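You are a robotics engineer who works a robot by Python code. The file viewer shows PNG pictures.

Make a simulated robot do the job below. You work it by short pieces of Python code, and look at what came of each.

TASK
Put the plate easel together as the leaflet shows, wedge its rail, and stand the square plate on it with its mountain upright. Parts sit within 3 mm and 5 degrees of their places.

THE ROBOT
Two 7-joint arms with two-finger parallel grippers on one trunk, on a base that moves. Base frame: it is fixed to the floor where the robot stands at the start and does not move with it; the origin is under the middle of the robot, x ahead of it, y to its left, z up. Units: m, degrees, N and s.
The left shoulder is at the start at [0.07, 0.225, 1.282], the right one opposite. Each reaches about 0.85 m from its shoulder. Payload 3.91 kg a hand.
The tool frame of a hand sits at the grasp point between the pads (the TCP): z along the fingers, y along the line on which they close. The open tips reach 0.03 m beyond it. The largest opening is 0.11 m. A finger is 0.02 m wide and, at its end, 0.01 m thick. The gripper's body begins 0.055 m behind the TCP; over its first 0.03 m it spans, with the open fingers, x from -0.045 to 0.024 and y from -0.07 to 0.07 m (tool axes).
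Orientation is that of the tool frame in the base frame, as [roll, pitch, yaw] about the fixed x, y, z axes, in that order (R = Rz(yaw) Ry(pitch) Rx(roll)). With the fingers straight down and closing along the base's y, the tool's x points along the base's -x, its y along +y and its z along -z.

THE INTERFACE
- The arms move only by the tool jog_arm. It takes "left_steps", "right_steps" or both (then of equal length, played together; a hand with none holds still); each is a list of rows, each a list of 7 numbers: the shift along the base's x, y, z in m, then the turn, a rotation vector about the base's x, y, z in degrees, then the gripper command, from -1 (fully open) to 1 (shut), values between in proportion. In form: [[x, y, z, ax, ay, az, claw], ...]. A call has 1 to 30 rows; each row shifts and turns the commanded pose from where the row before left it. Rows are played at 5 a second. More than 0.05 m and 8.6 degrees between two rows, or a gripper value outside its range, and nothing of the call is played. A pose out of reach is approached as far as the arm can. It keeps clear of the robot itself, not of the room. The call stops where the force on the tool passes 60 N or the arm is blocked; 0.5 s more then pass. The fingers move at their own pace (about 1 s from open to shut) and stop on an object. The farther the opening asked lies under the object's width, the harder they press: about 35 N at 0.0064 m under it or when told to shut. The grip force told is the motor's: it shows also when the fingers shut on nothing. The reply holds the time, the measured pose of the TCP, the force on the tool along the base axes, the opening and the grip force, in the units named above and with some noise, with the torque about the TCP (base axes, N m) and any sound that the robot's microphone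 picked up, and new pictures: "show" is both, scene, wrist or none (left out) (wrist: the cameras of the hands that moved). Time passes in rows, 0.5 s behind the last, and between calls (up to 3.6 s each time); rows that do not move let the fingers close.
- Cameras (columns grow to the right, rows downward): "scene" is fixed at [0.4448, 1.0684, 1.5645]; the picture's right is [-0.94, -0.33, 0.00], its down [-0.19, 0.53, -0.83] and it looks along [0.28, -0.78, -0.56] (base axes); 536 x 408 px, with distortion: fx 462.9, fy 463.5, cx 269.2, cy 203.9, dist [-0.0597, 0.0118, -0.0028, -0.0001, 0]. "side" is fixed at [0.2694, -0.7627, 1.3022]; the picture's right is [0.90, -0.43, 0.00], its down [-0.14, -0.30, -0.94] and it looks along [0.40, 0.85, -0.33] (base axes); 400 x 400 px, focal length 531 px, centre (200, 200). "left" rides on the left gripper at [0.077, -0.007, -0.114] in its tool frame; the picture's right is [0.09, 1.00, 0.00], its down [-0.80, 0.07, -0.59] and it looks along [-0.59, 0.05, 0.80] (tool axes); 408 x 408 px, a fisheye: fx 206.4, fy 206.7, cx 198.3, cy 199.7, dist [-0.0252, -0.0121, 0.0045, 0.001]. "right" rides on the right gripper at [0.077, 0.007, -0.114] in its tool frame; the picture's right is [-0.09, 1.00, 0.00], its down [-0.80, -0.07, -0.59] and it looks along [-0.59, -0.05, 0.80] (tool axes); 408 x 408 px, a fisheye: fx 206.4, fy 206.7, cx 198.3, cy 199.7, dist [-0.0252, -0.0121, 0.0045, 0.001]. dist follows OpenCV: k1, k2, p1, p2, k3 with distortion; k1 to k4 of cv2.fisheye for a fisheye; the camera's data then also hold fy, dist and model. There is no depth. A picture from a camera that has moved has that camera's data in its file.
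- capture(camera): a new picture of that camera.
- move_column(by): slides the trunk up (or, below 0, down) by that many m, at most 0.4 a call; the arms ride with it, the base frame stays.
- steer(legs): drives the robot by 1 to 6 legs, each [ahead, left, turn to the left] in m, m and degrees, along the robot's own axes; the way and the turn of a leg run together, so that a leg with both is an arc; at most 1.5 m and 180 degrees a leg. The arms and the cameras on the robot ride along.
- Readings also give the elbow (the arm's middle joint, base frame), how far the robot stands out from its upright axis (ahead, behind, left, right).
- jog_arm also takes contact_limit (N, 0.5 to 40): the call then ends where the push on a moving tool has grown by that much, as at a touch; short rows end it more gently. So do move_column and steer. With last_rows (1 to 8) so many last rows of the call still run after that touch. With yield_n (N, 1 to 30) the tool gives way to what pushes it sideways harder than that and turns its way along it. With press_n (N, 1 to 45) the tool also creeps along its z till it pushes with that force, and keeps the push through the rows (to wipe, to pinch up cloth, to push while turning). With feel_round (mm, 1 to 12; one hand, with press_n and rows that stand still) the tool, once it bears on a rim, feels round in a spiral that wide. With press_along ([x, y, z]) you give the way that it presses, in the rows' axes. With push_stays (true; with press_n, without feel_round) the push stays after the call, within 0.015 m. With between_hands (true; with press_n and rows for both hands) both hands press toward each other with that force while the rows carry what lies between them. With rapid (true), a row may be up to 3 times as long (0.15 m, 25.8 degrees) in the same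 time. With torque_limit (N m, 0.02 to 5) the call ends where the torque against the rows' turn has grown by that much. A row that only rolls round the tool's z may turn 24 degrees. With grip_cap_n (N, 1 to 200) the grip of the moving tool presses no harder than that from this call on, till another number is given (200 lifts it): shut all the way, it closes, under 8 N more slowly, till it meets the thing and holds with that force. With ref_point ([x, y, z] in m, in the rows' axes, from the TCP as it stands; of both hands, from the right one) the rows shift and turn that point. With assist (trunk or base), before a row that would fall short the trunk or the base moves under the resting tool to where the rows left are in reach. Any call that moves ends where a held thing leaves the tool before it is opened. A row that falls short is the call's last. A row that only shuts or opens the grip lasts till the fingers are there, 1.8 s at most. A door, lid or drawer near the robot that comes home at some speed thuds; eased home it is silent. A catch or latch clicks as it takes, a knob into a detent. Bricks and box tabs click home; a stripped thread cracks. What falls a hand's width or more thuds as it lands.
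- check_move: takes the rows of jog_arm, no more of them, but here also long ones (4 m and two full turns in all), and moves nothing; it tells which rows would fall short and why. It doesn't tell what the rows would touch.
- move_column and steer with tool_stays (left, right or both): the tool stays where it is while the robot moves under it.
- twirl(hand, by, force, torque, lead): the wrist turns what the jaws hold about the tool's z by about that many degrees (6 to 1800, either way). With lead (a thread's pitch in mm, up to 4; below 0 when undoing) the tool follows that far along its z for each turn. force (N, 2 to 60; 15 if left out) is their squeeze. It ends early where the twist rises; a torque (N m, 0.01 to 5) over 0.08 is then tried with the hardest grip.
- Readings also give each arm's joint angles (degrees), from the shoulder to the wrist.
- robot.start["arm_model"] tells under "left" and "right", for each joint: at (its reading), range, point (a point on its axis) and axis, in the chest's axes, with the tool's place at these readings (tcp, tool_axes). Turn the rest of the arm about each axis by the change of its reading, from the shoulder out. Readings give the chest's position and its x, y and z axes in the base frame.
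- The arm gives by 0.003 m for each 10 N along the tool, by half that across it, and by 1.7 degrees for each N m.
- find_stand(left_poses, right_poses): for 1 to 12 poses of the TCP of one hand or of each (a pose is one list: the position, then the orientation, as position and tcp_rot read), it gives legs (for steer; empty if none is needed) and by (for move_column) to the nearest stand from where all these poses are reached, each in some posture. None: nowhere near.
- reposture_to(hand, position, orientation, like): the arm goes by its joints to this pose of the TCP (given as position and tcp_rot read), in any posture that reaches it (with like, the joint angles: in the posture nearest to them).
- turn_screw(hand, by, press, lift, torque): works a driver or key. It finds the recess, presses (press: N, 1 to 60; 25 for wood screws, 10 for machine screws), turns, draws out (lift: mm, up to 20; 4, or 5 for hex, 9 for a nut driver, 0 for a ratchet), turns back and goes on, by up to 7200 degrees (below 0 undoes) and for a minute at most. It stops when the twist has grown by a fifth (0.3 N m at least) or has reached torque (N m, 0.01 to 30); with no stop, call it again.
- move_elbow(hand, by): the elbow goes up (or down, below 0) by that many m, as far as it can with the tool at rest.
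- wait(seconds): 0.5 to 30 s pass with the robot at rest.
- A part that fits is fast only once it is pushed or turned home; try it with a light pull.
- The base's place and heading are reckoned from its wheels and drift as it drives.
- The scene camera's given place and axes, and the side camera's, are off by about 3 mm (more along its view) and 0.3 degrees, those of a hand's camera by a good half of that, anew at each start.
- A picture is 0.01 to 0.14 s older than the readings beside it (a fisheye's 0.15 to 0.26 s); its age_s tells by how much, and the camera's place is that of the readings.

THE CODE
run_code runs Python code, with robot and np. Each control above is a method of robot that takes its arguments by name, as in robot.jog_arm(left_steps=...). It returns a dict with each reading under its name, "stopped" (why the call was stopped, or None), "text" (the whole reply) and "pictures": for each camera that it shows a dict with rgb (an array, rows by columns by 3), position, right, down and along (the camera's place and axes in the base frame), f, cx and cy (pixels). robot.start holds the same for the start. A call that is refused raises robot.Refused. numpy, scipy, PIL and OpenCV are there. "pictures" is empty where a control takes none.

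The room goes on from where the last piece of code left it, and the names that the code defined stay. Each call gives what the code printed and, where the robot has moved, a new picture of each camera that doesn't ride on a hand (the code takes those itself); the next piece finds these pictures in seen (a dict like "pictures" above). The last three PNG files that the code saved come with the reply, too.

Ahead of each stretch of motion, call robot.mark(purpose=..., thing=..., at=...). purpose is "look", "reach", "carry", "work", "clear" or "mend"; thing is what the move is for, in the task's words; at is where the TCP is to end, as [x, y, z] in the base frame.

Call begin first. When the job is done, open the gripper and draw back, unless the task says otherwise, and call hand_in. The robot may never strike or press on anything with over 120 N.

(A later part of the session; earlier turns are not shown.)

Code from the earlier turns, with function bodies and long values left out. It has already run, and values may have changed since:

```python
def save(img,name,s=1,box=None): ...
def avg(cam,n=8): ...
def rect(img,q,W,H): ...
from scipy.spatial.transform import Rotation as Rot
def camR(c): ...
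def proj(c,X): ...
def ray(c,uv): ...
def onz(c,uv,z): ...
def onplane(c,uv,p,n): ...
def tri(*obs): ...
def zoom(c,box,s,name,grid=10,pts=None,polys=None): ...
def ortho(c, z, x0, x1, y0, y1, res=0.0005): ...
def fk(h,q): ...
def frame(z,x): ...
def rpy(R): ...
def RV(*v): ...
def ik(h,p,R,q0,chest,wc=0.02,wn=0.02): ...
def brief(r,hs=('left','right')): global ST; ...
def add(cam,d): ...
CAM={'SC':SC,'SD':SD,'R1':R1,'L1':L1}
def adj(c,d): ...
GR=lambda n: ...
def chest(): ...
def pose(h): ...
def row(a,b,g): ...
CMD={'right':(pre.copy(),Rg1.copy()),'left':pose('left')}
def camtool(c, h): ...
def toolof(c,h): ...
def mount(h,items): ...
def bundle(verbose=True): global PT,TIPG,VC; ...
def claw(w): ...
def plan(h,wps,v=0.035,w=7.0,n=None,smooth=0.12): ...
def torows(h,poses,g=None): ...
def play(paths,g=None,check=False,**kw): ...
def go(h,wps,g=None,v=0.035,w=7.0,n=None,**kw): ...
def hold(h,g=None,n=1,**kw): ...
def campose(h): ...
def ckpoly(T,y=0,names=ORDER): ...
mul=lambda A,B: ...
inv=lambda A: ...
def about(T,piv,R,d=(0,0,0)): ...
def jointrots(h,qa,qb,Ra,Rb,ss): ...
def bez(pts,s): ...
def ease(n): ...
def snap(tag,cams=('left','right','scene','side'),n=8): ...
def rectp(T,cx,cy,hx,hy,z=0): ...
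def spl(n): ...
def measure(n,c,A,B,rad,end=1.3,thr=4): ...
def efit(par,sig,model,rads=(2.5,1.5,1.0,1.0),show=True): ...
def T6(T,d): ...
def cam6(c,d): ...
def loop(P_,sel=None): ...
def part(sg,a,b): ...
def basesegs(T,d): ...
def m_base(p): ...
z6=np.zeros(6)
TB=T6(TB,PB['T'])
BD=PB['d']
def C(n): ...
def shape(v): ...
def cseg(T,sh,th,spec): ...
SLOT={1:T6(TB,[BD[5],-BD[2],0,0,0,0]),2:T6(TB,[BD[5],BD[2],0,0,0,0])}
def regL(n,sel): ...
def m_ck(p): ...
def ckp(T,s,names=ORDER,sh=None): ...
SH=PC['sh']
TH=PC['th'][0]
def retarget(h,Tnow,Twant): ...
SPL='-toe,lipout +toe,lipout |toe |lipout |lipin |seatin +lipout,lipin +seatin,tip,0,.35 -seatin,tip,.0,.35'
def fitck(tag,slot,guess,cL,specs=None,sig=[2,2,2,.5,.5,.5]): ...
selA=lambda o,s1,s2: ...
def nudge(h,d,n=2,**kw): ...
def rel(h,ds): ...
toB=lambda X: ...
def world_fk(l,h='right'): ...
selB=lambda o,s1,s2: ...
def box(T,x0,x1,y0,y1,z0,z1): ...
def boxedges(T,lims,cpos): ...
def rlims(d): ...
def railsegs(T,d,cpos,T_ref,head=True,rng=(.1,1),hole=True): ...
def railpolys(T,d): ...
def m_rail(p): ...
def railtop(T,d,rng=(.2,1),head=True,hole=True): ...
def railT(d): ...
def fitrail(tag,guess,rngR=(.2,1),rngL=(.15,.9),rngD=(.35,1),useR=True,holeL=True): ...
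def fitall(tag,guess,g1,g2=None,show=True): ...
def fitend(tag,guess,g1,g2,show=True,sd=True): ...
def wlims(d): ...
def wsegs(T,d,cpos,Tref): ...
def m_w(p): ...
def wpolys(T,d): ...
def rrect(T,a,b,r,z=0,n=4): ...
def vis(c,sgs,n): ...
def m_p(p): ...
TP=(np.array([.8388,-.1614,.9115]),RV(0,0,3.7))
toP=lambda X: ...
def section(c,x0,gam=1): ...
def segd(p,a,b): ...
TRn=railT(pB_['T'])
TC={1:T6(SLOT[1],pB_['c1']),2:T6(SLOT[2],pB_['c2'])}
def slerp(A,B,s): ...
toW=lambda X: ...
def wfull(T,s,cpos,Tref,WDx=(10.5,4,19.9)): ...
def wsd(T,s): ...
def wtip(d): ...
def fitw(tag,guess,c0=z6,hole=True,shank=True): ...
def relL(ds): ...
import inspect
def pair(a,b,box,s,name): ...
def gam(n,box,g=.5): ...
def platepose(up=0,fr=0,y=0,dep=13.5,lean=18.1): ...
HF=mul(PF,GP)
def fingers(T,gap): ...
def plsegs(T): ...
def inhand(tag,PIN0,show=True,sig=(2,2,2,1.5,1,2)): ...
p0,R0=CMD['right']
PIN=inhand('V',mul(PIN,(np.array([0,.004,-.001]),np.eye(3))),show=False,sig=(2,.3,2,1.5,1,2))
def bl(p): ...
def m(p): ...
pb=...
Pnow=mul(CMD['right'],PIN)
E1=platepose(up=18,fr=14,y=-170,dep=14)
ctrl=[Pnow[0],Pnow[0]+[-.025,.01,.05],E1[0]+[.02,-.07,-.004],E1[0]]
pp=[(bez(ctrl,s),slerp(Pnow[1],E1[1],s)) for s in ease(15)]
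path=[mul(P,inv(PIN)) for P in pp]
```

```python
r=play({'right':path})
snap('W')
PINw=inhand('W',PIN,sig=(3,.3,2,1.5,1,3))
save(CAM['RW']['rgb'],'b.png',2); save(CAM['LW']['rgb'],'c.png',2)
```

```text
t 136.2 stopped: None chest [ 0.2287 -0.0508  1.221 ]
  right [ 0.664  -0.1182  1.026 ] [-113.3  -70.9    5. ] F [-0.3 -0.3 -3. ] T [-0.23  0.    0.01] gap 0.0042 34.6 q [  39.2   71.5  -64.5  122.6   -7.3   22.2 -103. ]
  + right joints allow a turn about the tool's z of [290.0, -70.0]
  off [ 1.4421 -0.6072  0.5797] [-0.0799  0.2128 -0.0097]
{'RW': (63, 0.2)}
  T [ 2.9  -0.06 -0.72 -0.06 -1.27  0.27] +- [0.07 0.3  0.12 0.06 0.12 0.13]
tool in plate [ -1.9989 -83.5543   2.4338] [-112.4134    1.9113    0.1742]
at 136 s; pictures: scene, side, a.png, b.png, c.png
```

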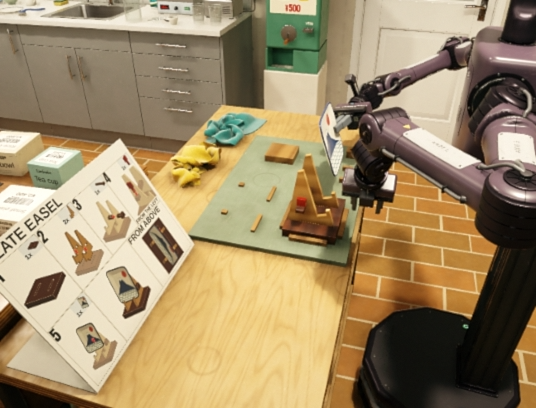

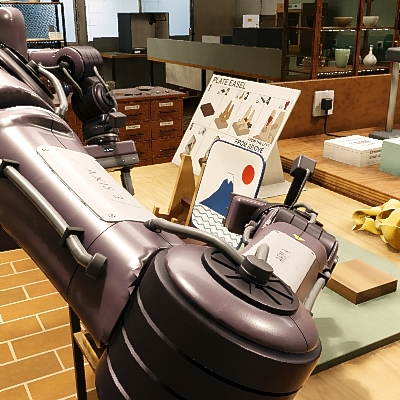

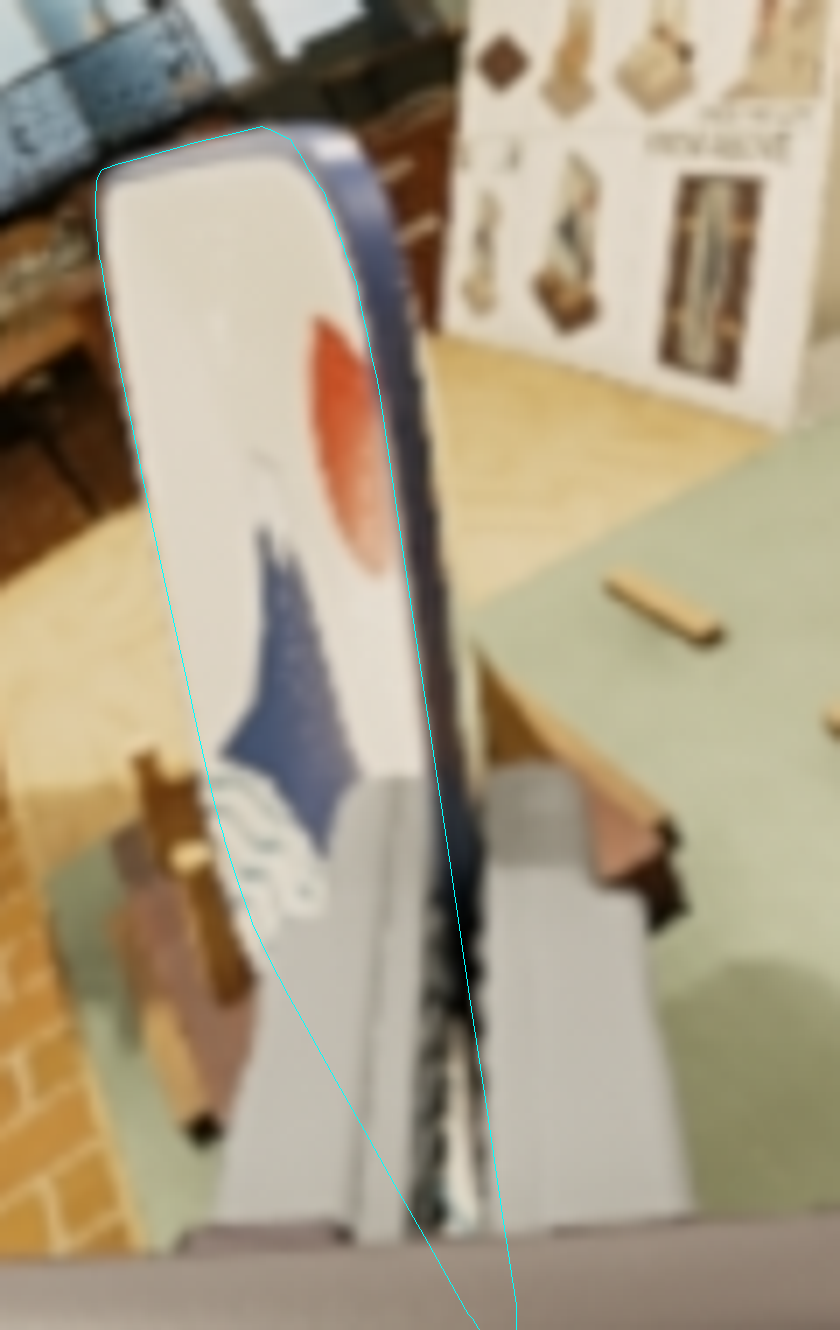

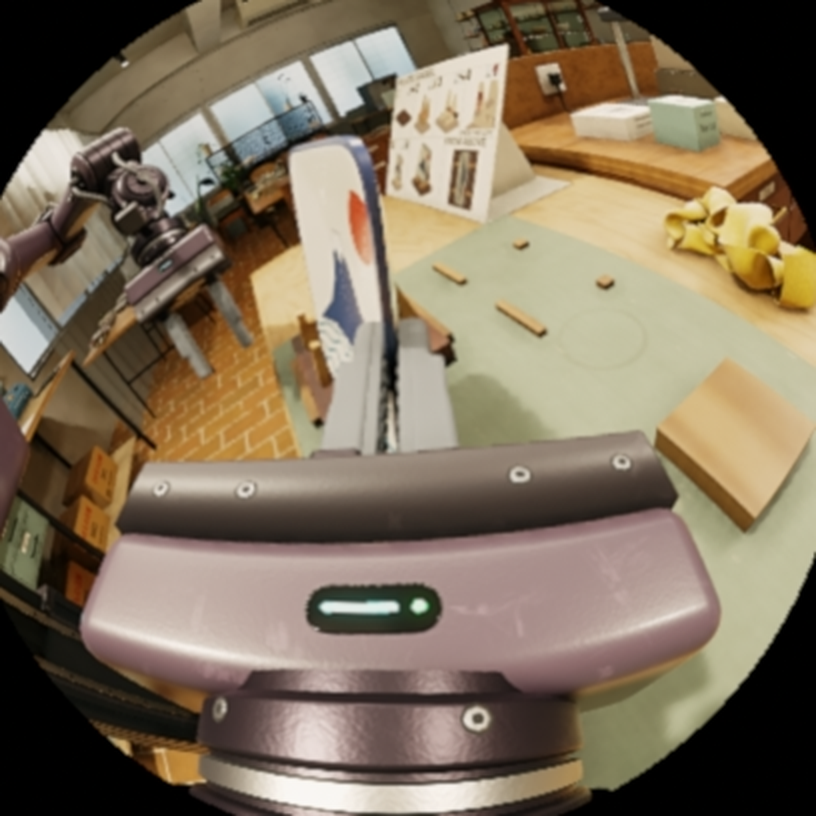

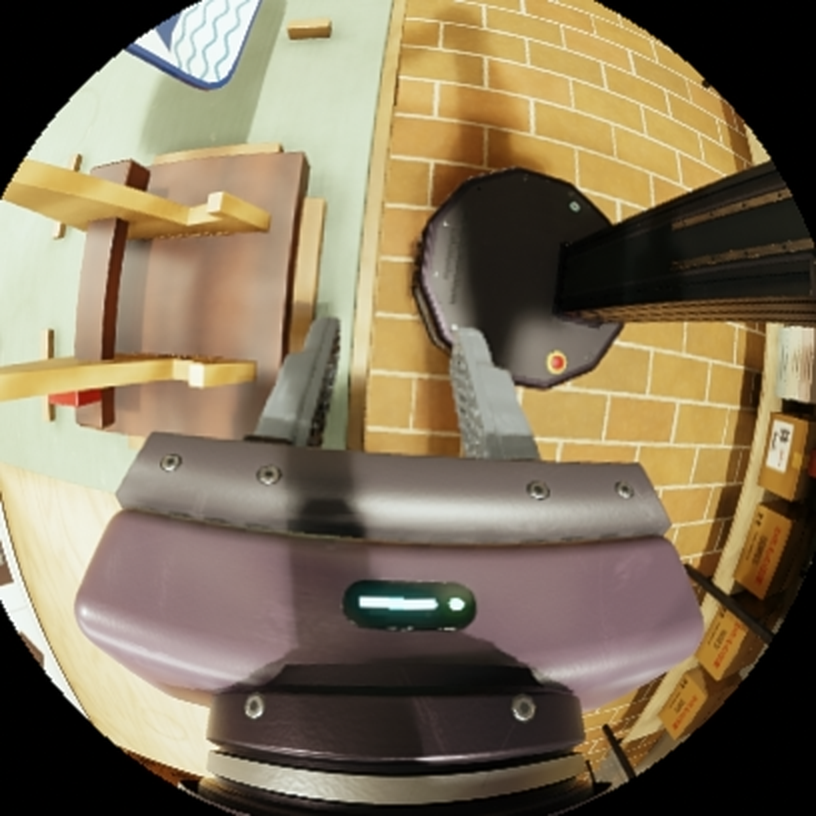

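```python
Pn=mul(CMD['right'],PIN)
def m(p):
    s=plsegs(T6(Pn,p['T']))
    return {'SDW':(C('SDW'),s[0:10]+[part(s[19],.7,1)]),'LW':(C('LW'),[part(s[9],.7,1)]+s[10:14]+[part(s[14],0,.5)]),'SCW':(C('SCW'),s[2:14])}
p=efit(dict(T=z6),dict(T=[3,3,3,1,1,1]),m,rads=(2,1.5,1,1))
P1=T6(Pn,p['T'])
pl=[rrect(P1,77.5,77.5,24.4,0)]
zoom(C('SDW'),(170,125,290,260),7,'a.png',grid=0,polys=pl); zoom(C('LW'),(50,0,150,60),10,'b.png',grid=0,polys=pl); zoom(C('SCW'),(300,95,360,180),10,'c.png',grid=0,polys=pl)
```

```text
{'SDW': (59, 0.16), 'LW': (39, 0.21), 'SCW': (39, 0.28)}
  T [ 2.43  2.1  -0.79 -0.15  1.37  1.38] +- [0.09 0.1  0.1  0.07 0.08 0.13]
at 136 s; pictures: a.png, b.png, c.png
```

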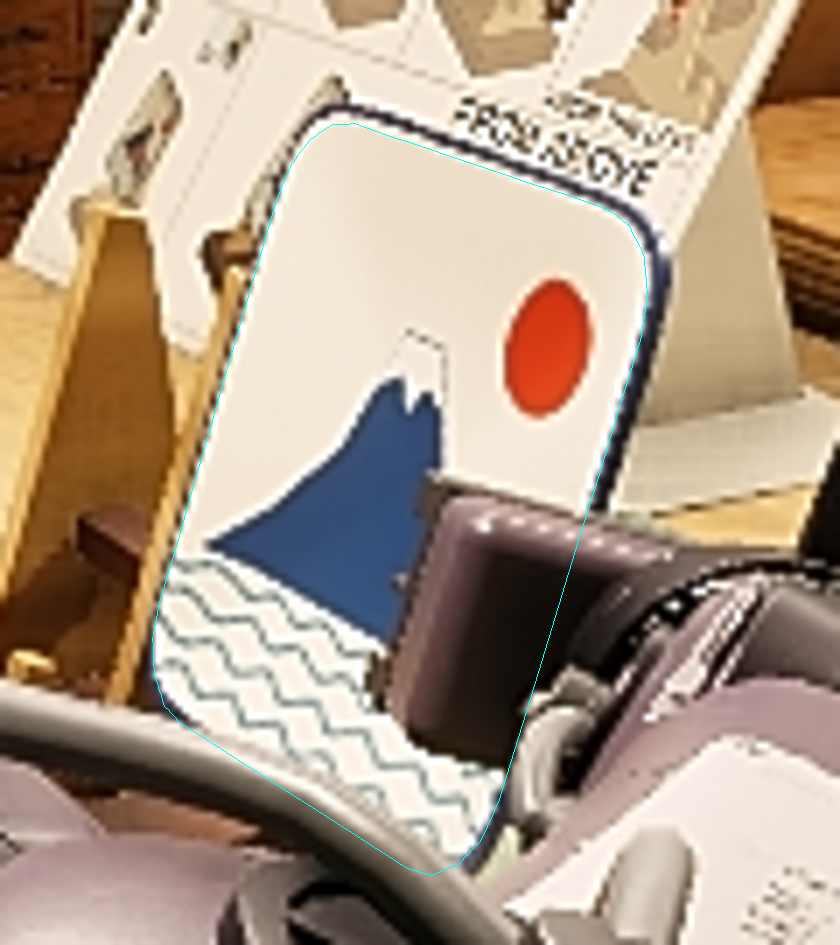

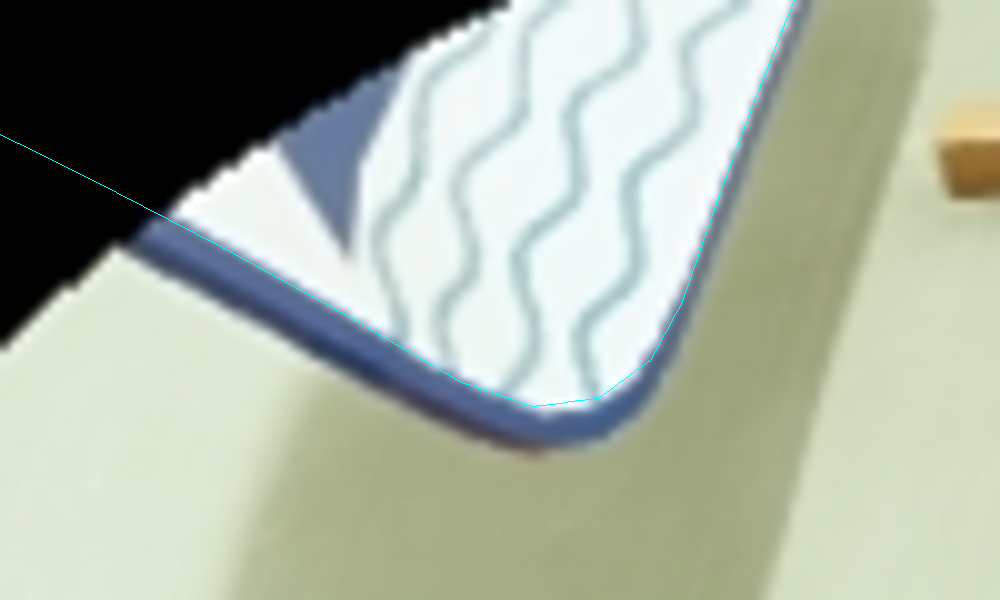

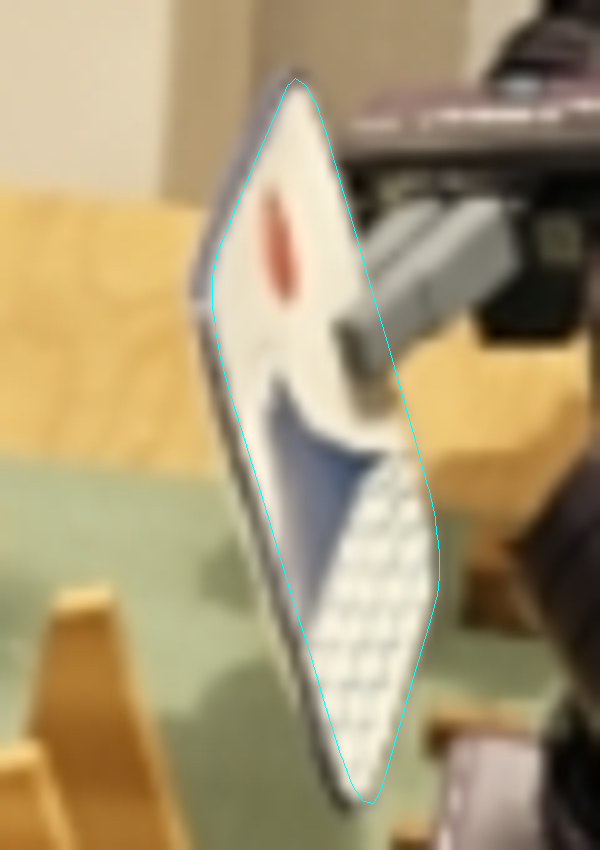

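```python
PIN2=T6(PIN,[2,2,-.8,0,.8,.8])
Pc=mul(CMD['right'],PIN2); E2=platepose(up=19,fr=5,y=0,dep=14)
ctrl=[Pc[0],platepose(up=34,fr=16,y=-125,dep=14)[0],platepose(up=32,fr=12,y=-15,dep=14)[0],E2[0]]
pp=[(bez(ctrl,s),slerp(Pc[1],E2[1],s*2)) for s in ease(10)]
for P in pp: print(mul(inv(platepose(dep=14)),P)[0]*1000)
path=[mul(P,inv(PIN2)) for P in pp]
t=robot.check_move(right_steps=torows('right',path,None))['text']; print(t)
if t.startswith('every'):
    r=play({'right':path})
    snap('X')
    Pn=mul(CMD['right'],PIN2); pl=[rrect(Pn,77.5,77.5,24.4,0)]
    zoom(C('LX'),(0,30,180,260),5,'a.png',grid=0,polys=pl); zoom(C('SCX'),(275,130,360,250),9,'b.png',grid=0,polys=pl); zoom(C('RX'),(100,50,280,240),6,'c.png',grid=0,polys=pl)
```

```text
[  22.067  -160.7229   13.5842]
[  25.2693 -144.4667   14.0167]
[  27.895  -122.2223   14.0601]
[ 29.3312 -98.0574  13.6342]
[ 29.625 -73.5    12.775]
[ 28.8236 -50.0784  11.5183]
[ 26.9743 -29.3207   9.8999]
[ 24.124  -12.7551   7.9556]
[20.9496 -3.1118  6.0737]
[19.  0.  5.]
every row is in reach
t 139.1 stopped: None chest [ 0.2287 -0.0478  1.2226]
  right [0.6569 0.0509 1.0214] [-111.5  -71.9    3.2] F [-1.2  0.3 -3.7] T [-0.26 -0.01  0.  ] gap 0.0042 35.4 q [  42.2   41.3  -70.   117.2  -10.1   -1.9 -110.2]
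  + right joints allow a turn about the tool's z of [310.0, -70.0]
  off [-0.7575  0.3782  0.0391] [-0.2514 -0.001   0.1487]
at 139 s; pictures: scene, side, a.png, b.png, c.png
```

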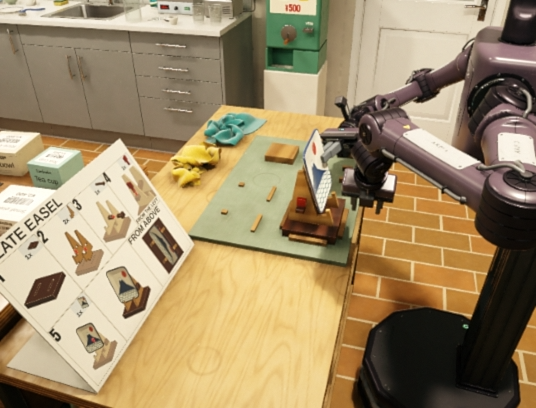

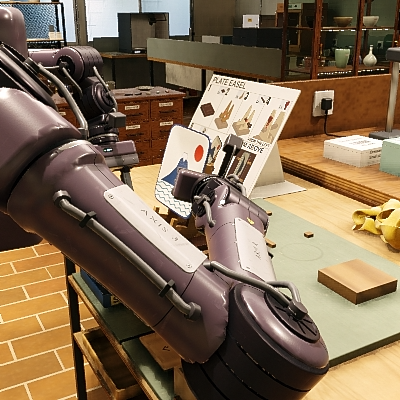

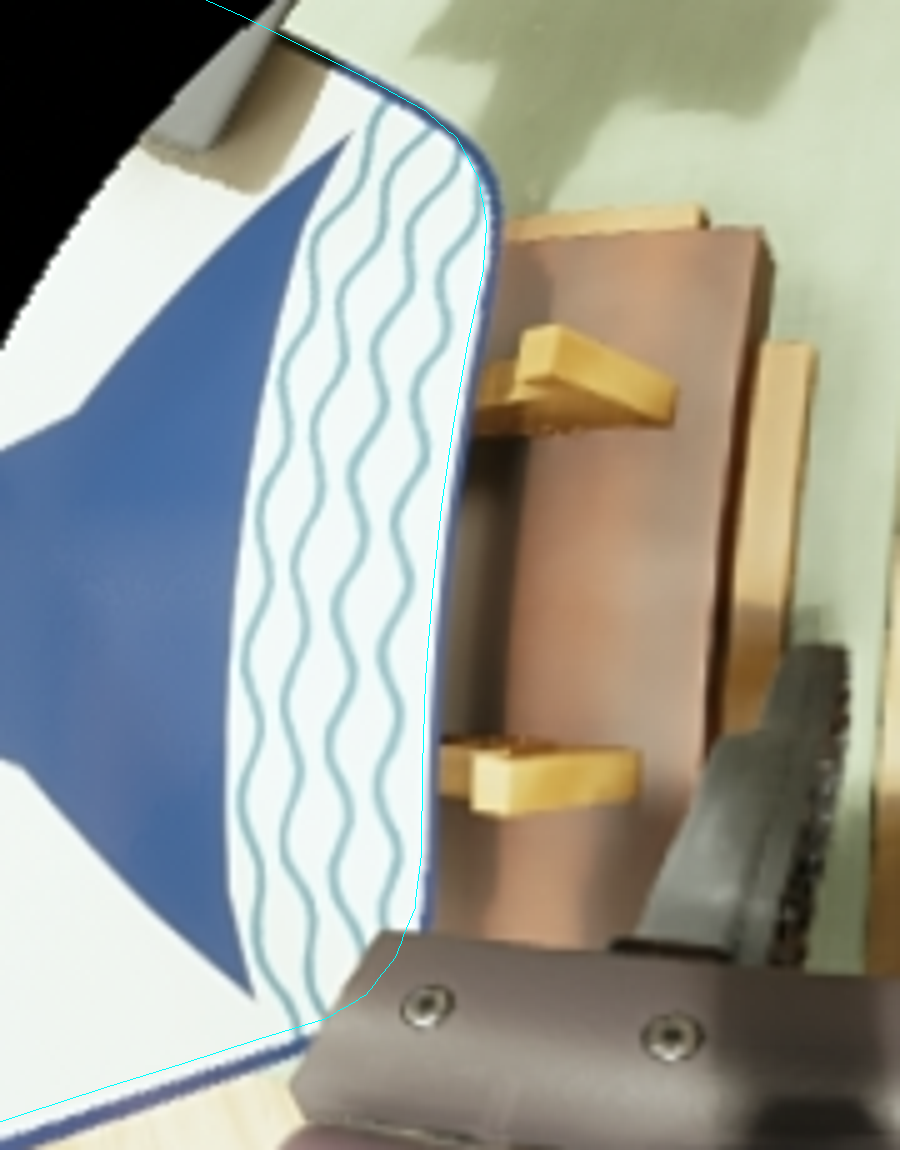

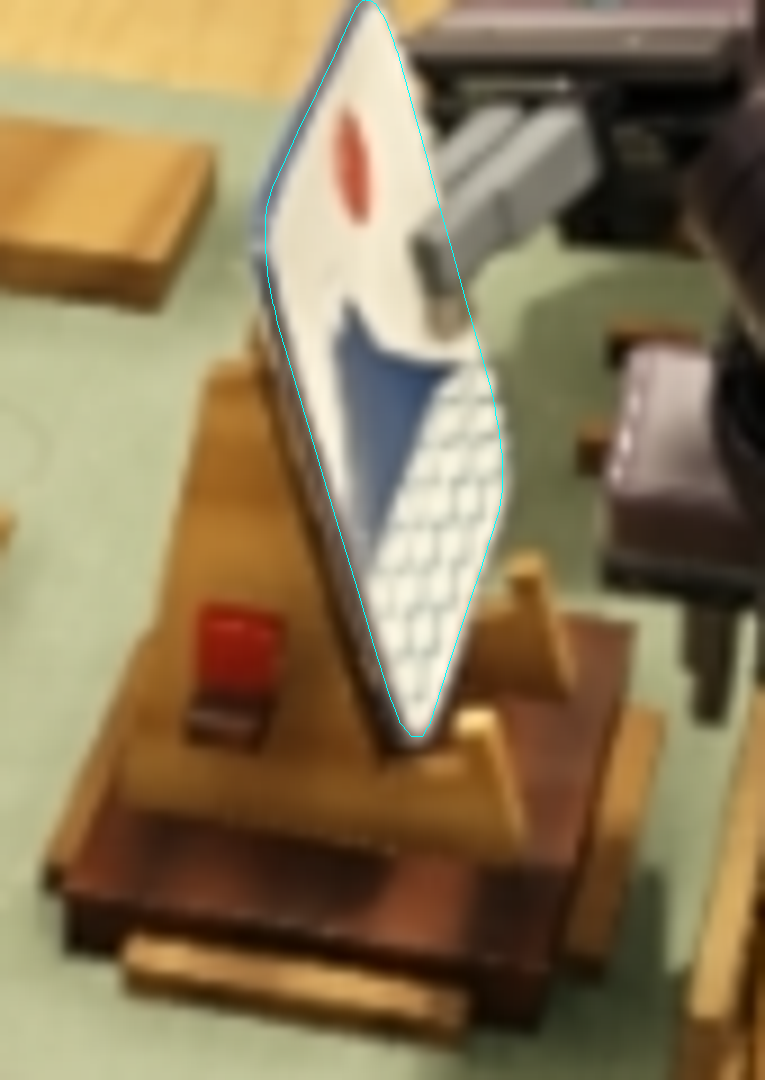

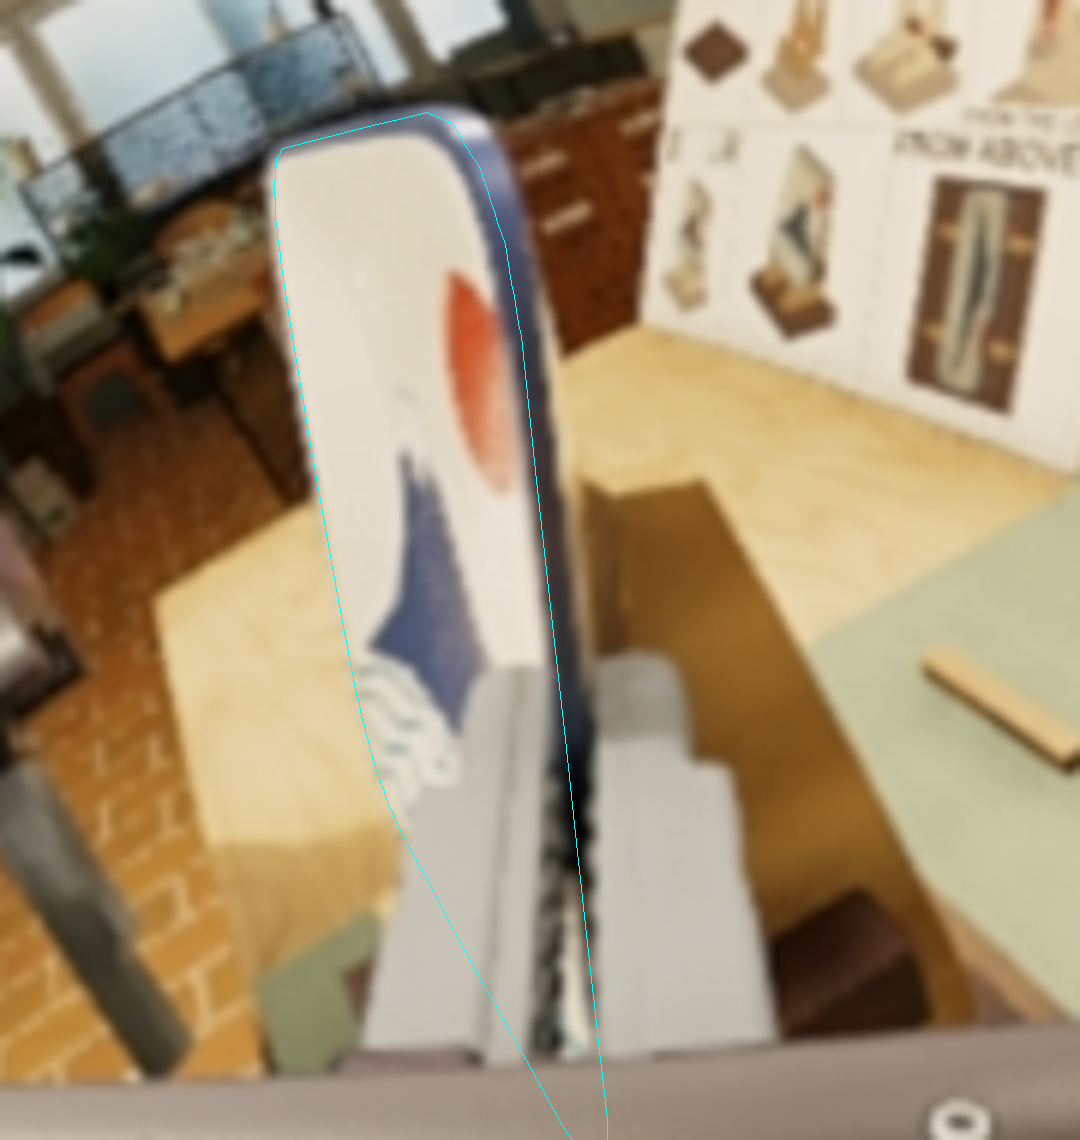

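```python
CH0={k:mul(inv(TB),TC[k]) for k in (1,2)}
def easel(p):
    B=T6(TB,[p['b'][0],p['b'][1],0,0,0,p['b'][2]]); return B,T6(mul(B,CH0[1]),p['c1']),T6(mul(B,CH0[2]),p['c2'])
LIP1='-toe,lipout +toe,lipout |toe |lipout |lipin -lipout,lipin'; LIP2='-toe,lipout +toe,lipout |toe |lipout |lipin +lipout,lipin'
def m(p):
    B,T1,T2=easel(p); o_,_,_=basesegs(B,BD)
    return {'LV':(cam6(C('LV'),p['L']),[part(o_[0],0,.55),part(o_[3],.3,1),part(o_[2],.75,.9)]+cseg(T1,SH,TH,LIP1+' |seatin -seatin,tip,0,.6 +seatin,tip,0,.6 +tipb,heel,.4,.7')+cseg(T2,SH,TH,LIP2+' |seatin +seatin,tip,0,.55 -seatin,tip,0,.55')),
     'LQ':(cam6(C('LQ'),p['L2']),[part(o_[0],0,.55),part(o_[3],.4,1),part(o_[2],.3,.8)]+cseg(T1,SH,TH,LIP1+' |tip -seatin,tip +seatin,tip +tipb,heel,0,.6')+cseg(T2,SH,TH,'|lipout |lipin +lipout,lipin |tip +seatin,tip')),
     'SDQ':(C('SDQ'),cseg(T1,SH,TH,'+toe,lipout -toe,lipout +seatin,tip -seatin,tip -tipb,heel,0,.55 -tip,tipb')+cseg(T2,SH,TH,'+toe,lipout -toe,lipout +seatin,tip -seatin,tip -tipb,heel,0,.5 -tip,tipb')+[o_[0],o_[3],part(o_[1],0,.25),part(o_[2],.8,1)]),
     'SCQ':(C('SCQ'),cseg(T1,SH,TH,'-tip,tipb -toe,lipout -seatin,tip')+cseg(T2,SH,TH,'-tip,tipb -toe,lipout +tipb,heel,0,.6 -seatin,tip')+[o_[2],part(o_[3],.7,1)])}
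hs2=[2]*3+[.3]*3; cs=[.5,.7,.7,1.5,.3,.7]
pe=efit(dict(b=[1,.5,0],c1=z6,c2=z6,L=z6,L2=z6),dict(b=[1.5,1.5,.7],c1=cs,c2=cs,L=hs2,L2=hs2),m,rads=(3,2,1.5,1,1))
B2,C1,C2=easel(pe)
for T in (C1,C2): d=mul(inv(B2),T); print(d[0]*1000,rpy(d[1]))
# the seat's frame from the two cheeks
kp=lambda T,k:(ckp(T,1,[k])[0]+ckp(T,-1,[k])[0])/2
si=(kp(C1,'seatin')+kp(C2,'seatin'))/2; u=(kp(C1,'tip')+kp(C2,'tip'))/2-si
yv=kp(C2,'seatin')-kp(C1,'seatin'); yv/=np.linalg.norm(yv); u-=yv*(u@yv); u/=np.linalg.norm(u); nv=np.cross(u,yv)
SEAT=(si+.0805*u+.014*nv,np.c_[u,yv,nv]); d=mul(inv(B2),SEAT); print('seat in base',d[0]*1000,rpy(d[1]))
for T in (C1,C2): print([ (k,(mul(inv(SEAT),(kp(T,k),np.eye(3)))[0]*1000).round(1)) for k in ('lipin','seatout','seatin','tip')])
def fitp(tag,Pn,L0,sd=True):
    o_,_,_=basesegs(B2,BD)
    def m(p):
        s=loop(rrect(T6(Pn,p['T']),p['a'][0],p['a'][0],24.4,0))
        out={'L'+tag:(cam6(C('L'+tag),p['L']),[part(o_[0],0,.3),part(o_[3],.3,1)]+cseg(C1,SH,TH,LIP1)*2+cseg(C2,SH,TH,LIP2)*2+[part(s[9],.55,.9),s[14]]+s[15:19]+[part(s[19],0,.2)]),
             'SC'+tag:(C('SC'+tag),s[2:14])}
        if sd: out['SD'+tag]=(C('SD'+tag),s[0:9]+[part(s[9],0,.8)])
        return out
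    p=efit(dict(T=z6,L=L0,a=77.5),dict(T=[3,3,3,1.5,1.5,1.5],L=[1.5]*3+[.15]*3,a=.7),m,rads=(2.5,1.5,1,1))
    P=T6(Pn,p['T']); d=mul(inv(SEAT),P); print('plate from seat (up,y,front)',d[0]*1000,Rot.from_matrix(d[1]).as_rotvec(degrees=True),'in base',mul(inv(B2),P)[0]*1000)
    pl=[rrect(P,p['a'][0],p['a'][0],24.4,0)]
    zoom(cam6(C('L'+tag),p['L']),(0,30,180,260),5,'a.png',grid=0,polys=pl+[ckp(C1,1),ckp(C2,-1)]); zoom(C('SC'+tag),(275,125,360,250),9,'b.png',grid=0,polys=pl); zoom(C('SD'+tag),(125,110,245,265),7,'c.png',grid=0,polys=pl)
    return P,p
PX,px=fitp('X',Pn,pe['L'])
```

```text
{'LV': (205, 0.19), 'LQ': (157, 0.12), 'SDQ': (187, 0.1), 'SCQ': (70, 0.1)}
  b [ 0.55  0.4  -0.2 ] +- [0.11 0.15 0.1 ]
  c1 [ 0.05 -0.58 -0.75  0.2   0.1  -0.19] +- [0.1  0.12 0.15 0.12 0.08 0.11]
  c2 [ 0.99 -0.03 -0.58  0.52 -0.1   0.22] +- [0.15 0.17 0.15 0.14 0.08 0.16]
  L [ 1.91  0.31 -2.07  0.03  0.28  0.12] +- [0.44 0.47 0.37 0.11 0.13 0.1 ]
  L2 [-0.99  0.94 -2.1   0.06 -0.19  0.02] +- [0.63 0.55 0.27 0.1  0.15 0.11]
[  0.3351 -39.853    1.0137] [-0.4001  0.2516 -0.211 ]
[ 1.1623 40.4782  0.5379] [-0.1806 -0.0969  0.0887]
seat in base [  0.2013   0.8836 102.5435] [ -1.2598 -71.7967   0.6972]
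[('lipin', array([-67.9, -40.2,  11.7])), ('seatout', array([-79.4, -40.2,   8.5])), ('seatin', array([-80.5, -40.1, -14. ])), ('tip', array([ 43.9, -39.9, -14.4]))]
[('lipin', array([-68. ,  39.8,  11.8])), ('seatout', array([-79.5,  39.9,   8.5])), ('seatin', array([-80.5,  40.1, -14. ])), ('tip', array([ 43.9,  40.1, -13.6]))]
{'LX': (278, 0.18), 'SCX': (42, 0.2), 'SDX': (43, 0.1)}
  T [ 0.5   1.43  2.38 -0.13 -0.48 -0.11] +- [0.13 0.13 0.12 0.08 0.11 0.1 ]
  L [ 3.77  0.06 -1.65  0.03  0.71  0.07] +- [0.26 0.28 0.19 0.07 0.08 0.06]
  a [78.3] +- [0.11]
plate from seat (up,y,front) [19.0581 -0.0289  8.7986] [ 0.6628 -0.582  -0.2691] in base [ -2.2039   1.0188 123.396 ]
at 139 s; pictures: a.png, b.png, c.png
```

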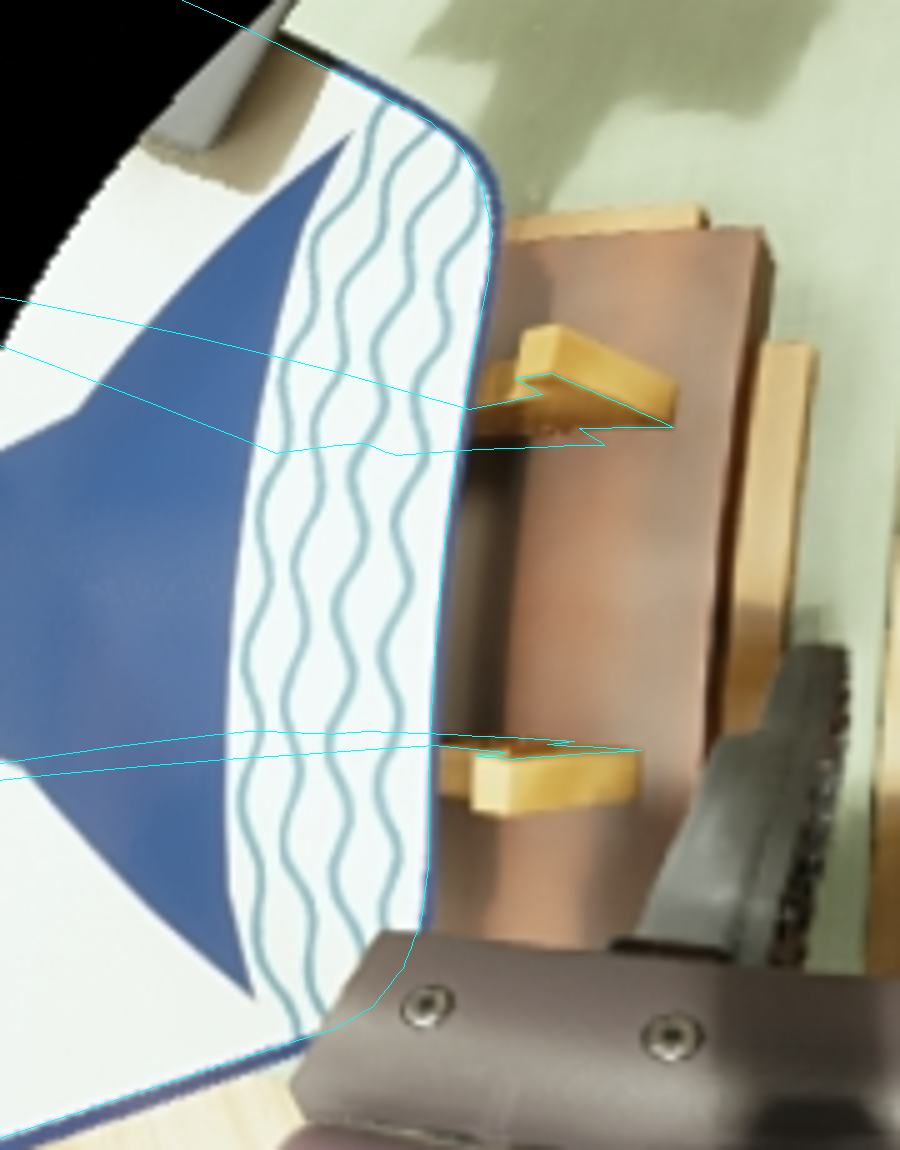

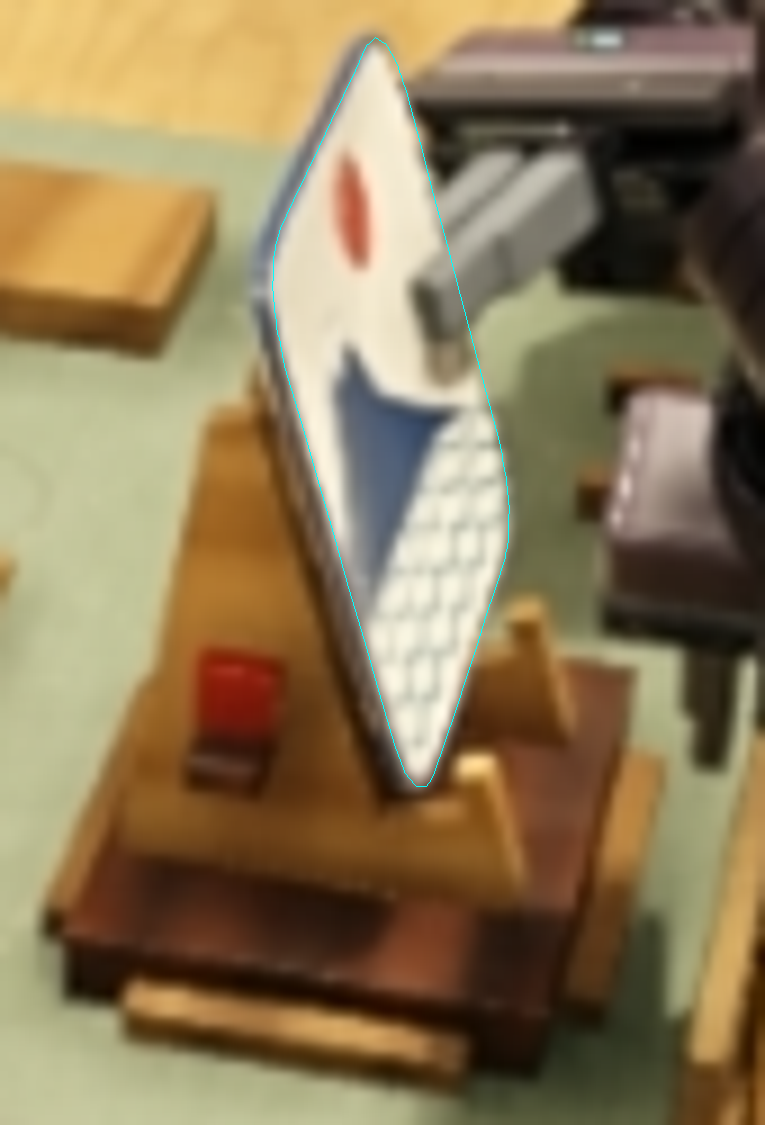

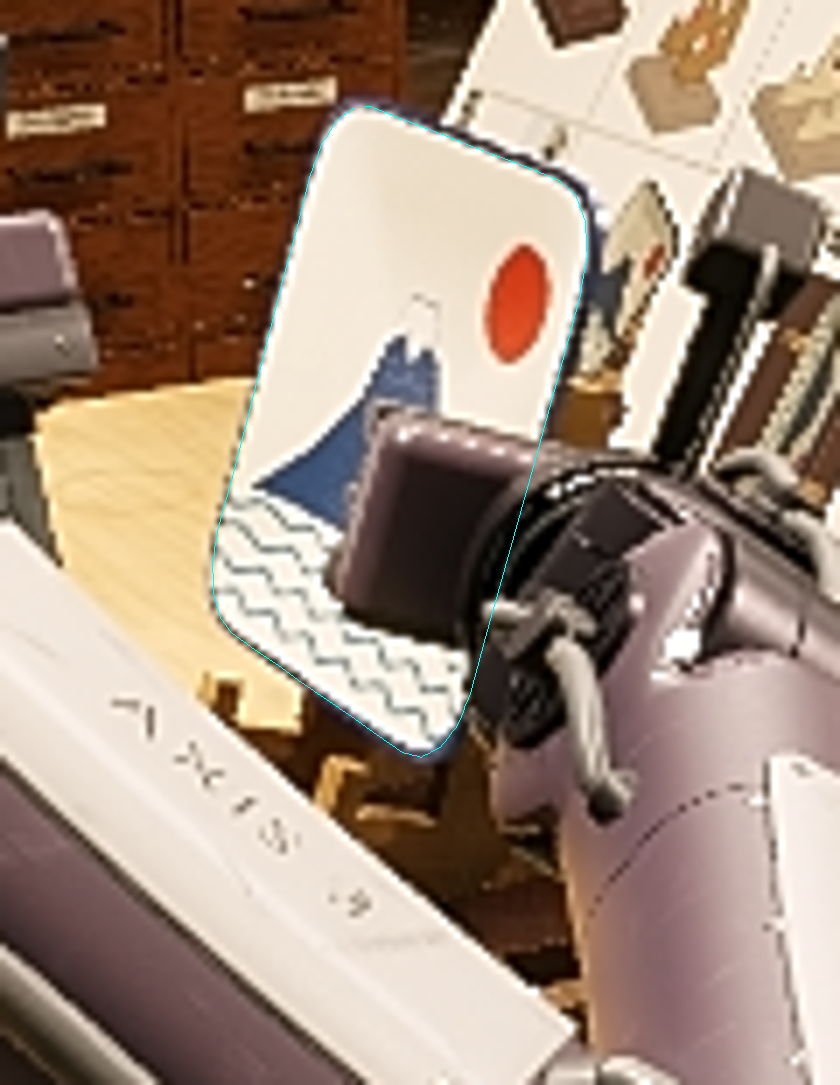

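```python
PIN3=mul(inv(CMD['right']),PX)
ws=[(17,-.2,6.8),(14,-.5,4.6),(10.5,-.7,3.2),(7,-.7,2.6),(4,-.7,2.3),(2,-.7,2.1),(.5,-.7,2),(-1,-.7,2),(-2.5,-.7,2),(-4,-.7,2)]
pp=[(T6(SEAT,list(w)+[0,0,0])[0],slerp(PX[1],SEAT[1],(i+1)/3)) for i,w in enumerate(ws)]
path=[mul(P,inv(PIN3)) for P in pp]
robot.mark(purpose='carry',thing='square plate',at=mul(SEAT,inv(PIN3))[0].round(4).tolist())
r=play({'right':path},contact_limit=2.5)
snap('Y')
PY,py=fitp('Y',mul(CMD['right'],PIN3),px['L'])
```

```text
t 141.7 stopped: stopped in row 10 (right hand): the force on the tool changed by as much as was asked; the commanded pose now lies on the row's line, as far along as the tool got chest [ 0.2284 -0.0478  1.2226]
  right [0.6572 0.0496 1.0007] [-111.7  -71.4    2.9] F [ 0.5  0.7 -1. ] T [-0.08  0.07 -0.02] gap 0.0042 34.9 q [  40.3   41.   -71.1  115.3   -8.6   -0.7 -112.2]
  + right joints allow a turn about the tool's z of [310.0, -70.0]
  + stopped in row 10 (right hand) the force on the tool changed by as much as was asked; the commanded pose now lies on the row's line, as far along as the tool got
{'LY': (275, 0.11), 'SCY': (42, 0.2), 'SDY': (43, 0.1)}
  T [ 0.3  -0.51 -0.69 -0.11  0.07 -0.28] +- [0.15 0.12 0.12 0.07 0.11 0.11]
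  L [ 3.69 -0.27 -1.85  0.08  0.67  0.17] +- [0.27 0.29 0.19 0.07 0.08 0.06]
  a [78.35] +- [0.11]
plate from seat (up,y,front) [-0.6914 -1.3486  1.4316] [ 0.1358  0.0094 -0.3579] in base [ -1.3863  -0.4527 102.3431]
at 142 s; pictures: scene, side, a.png, b.png, c.png
```

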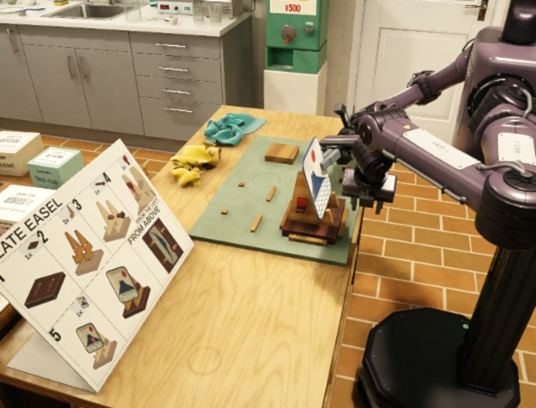

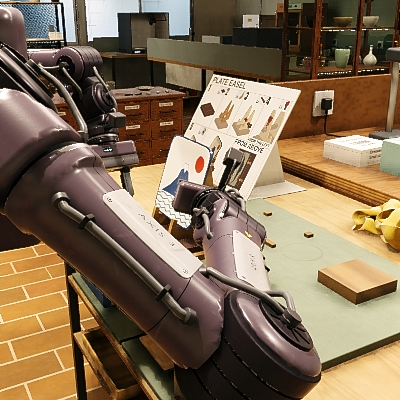

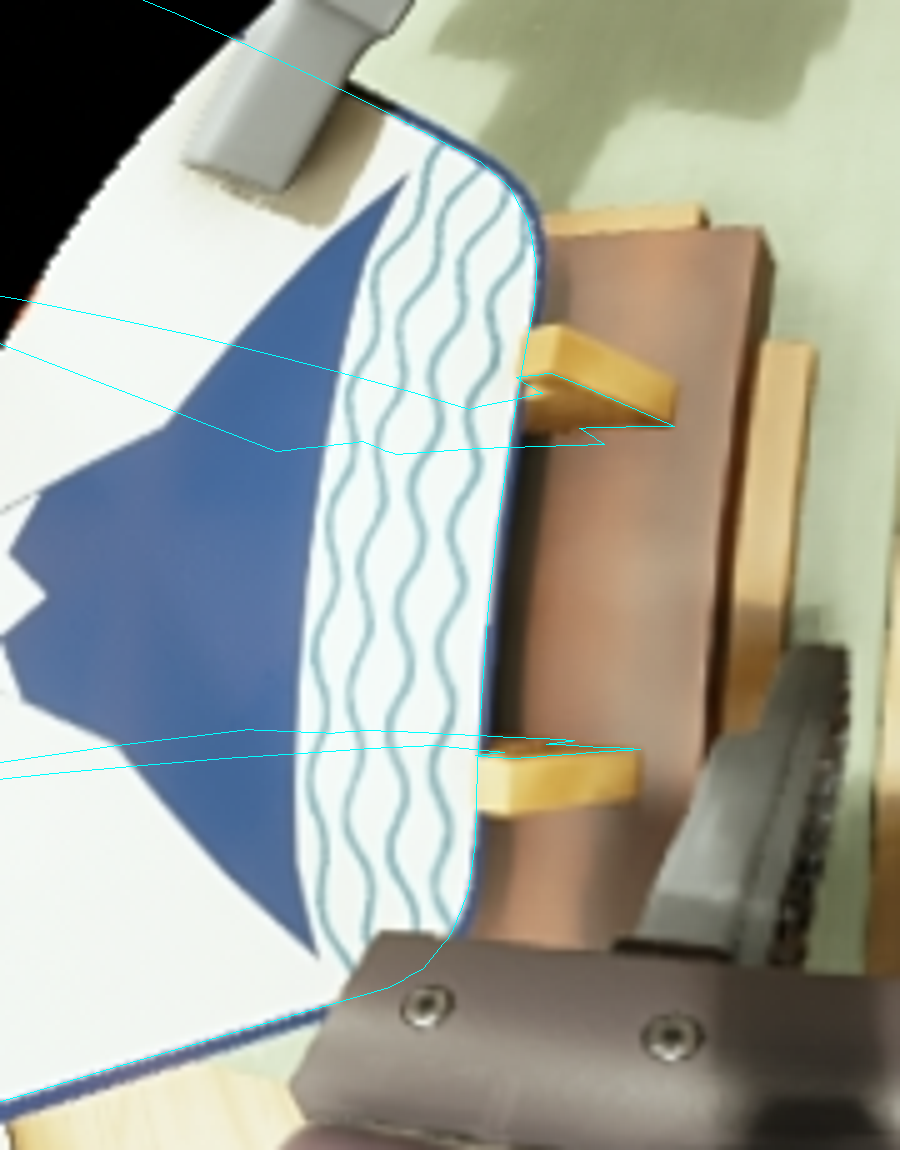

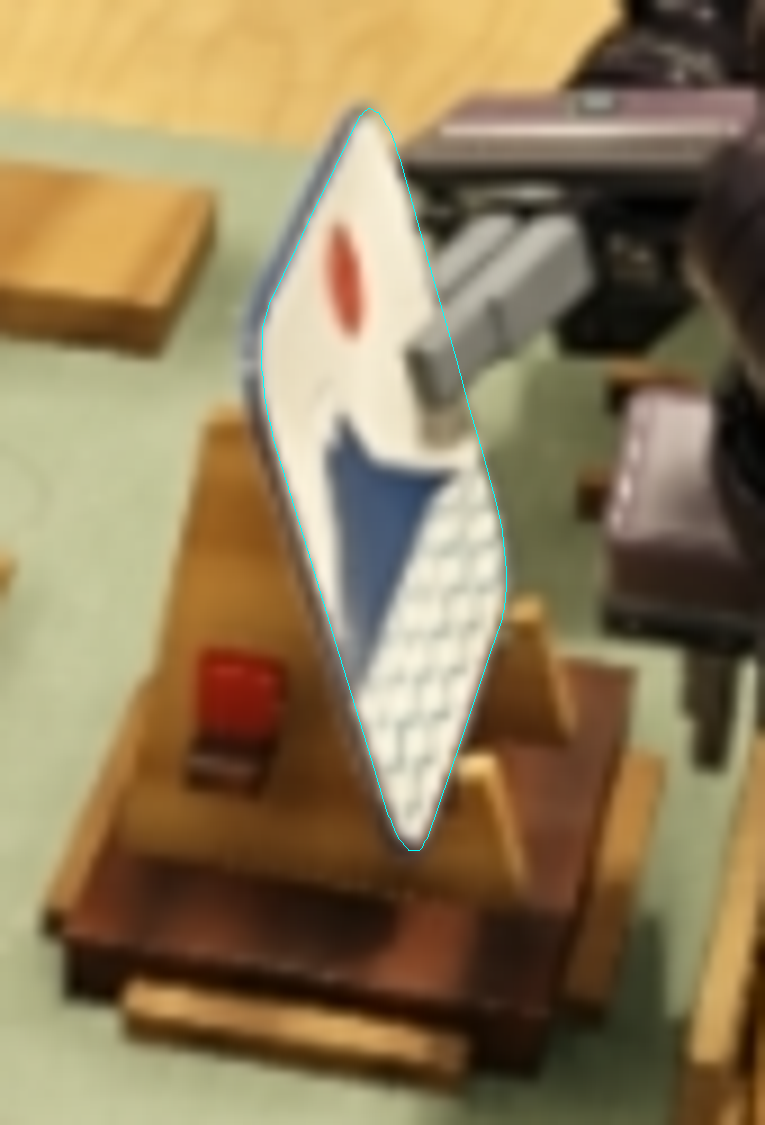

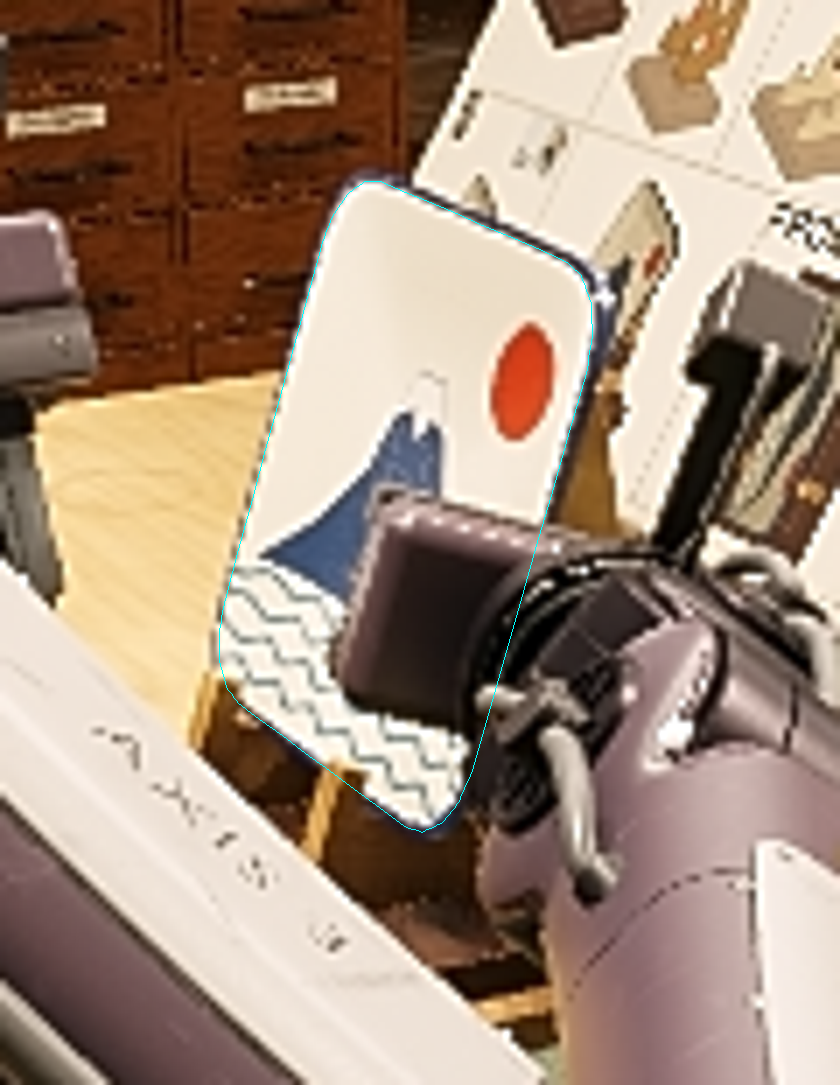

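```python
p0,R0=CMD['right']
path=[(p0+SEAT[1]@np.array(d)/1000,R0) for d in ([0,.4,-.7],[0,.6,-1.3],[0,.6,-1.9],[0,.6,-2.4],[0,.6,-2.4],[0,.6,-2.4],[0,.6,-2.4])]
r=play({'right':path},contact_limit=2.0)
snap('Z')
PZ,pz=fitp('Z',mul(CMD['right'],PIN3),px['L'])
pair('RY','RZ',(170,100,280,230),5.5,'b.png'); pair('LY','LZ',(60,50,175,230),5,'c.png')
```

```text
t 143.3 stopped: None chest [ 0.2282 -0.0479  1.2226]
  right [0.66   0.0499 1.0002] [-112.   -71.4    3.3] F [-1.2  0.5 -2.3] T [-0.16 -0.02  0.08] gap 0.0042 34.9 q [  40.6   40.7  -71.1  114.8   -8.9   -0.5 -112.2]
  + left_mean force [0.15, -0.02, -0.08]
  + right_mean force [-1.18, -0.37, -1.5]
  + right joints allow a turn about the tool's z of [310.0, -70.0]
  off [ 0.5613 -0.4314  0.2572] [-0.0955 -0.0052  0.1157]
{'LZ': (273, 0.11), 'SCZ': (43, 0.19), 'SDZ': (43, 0.12)}
  T [ 0.76 -0.94  0.39 -0.08 -0.05  0.04] +- [0.14 0.12 0.12 0.08 0.11 0.11]
  L [ 4.7   0.27 -0.91  0.03  1.11 -0.15] +- [0.27 0.29 0.19 0.07 0.08 0.06]
  a [78.29] +- [0.11]
plate from seat (up,y,front) [-0.2417 -1.1815  0.1082] [ 0.1587 -0.1146 -0.0415] in base [  0.0127  -0.2976 102.3558]
at 143 s; pictures: scene, side, a.png, b.png, c.png
```

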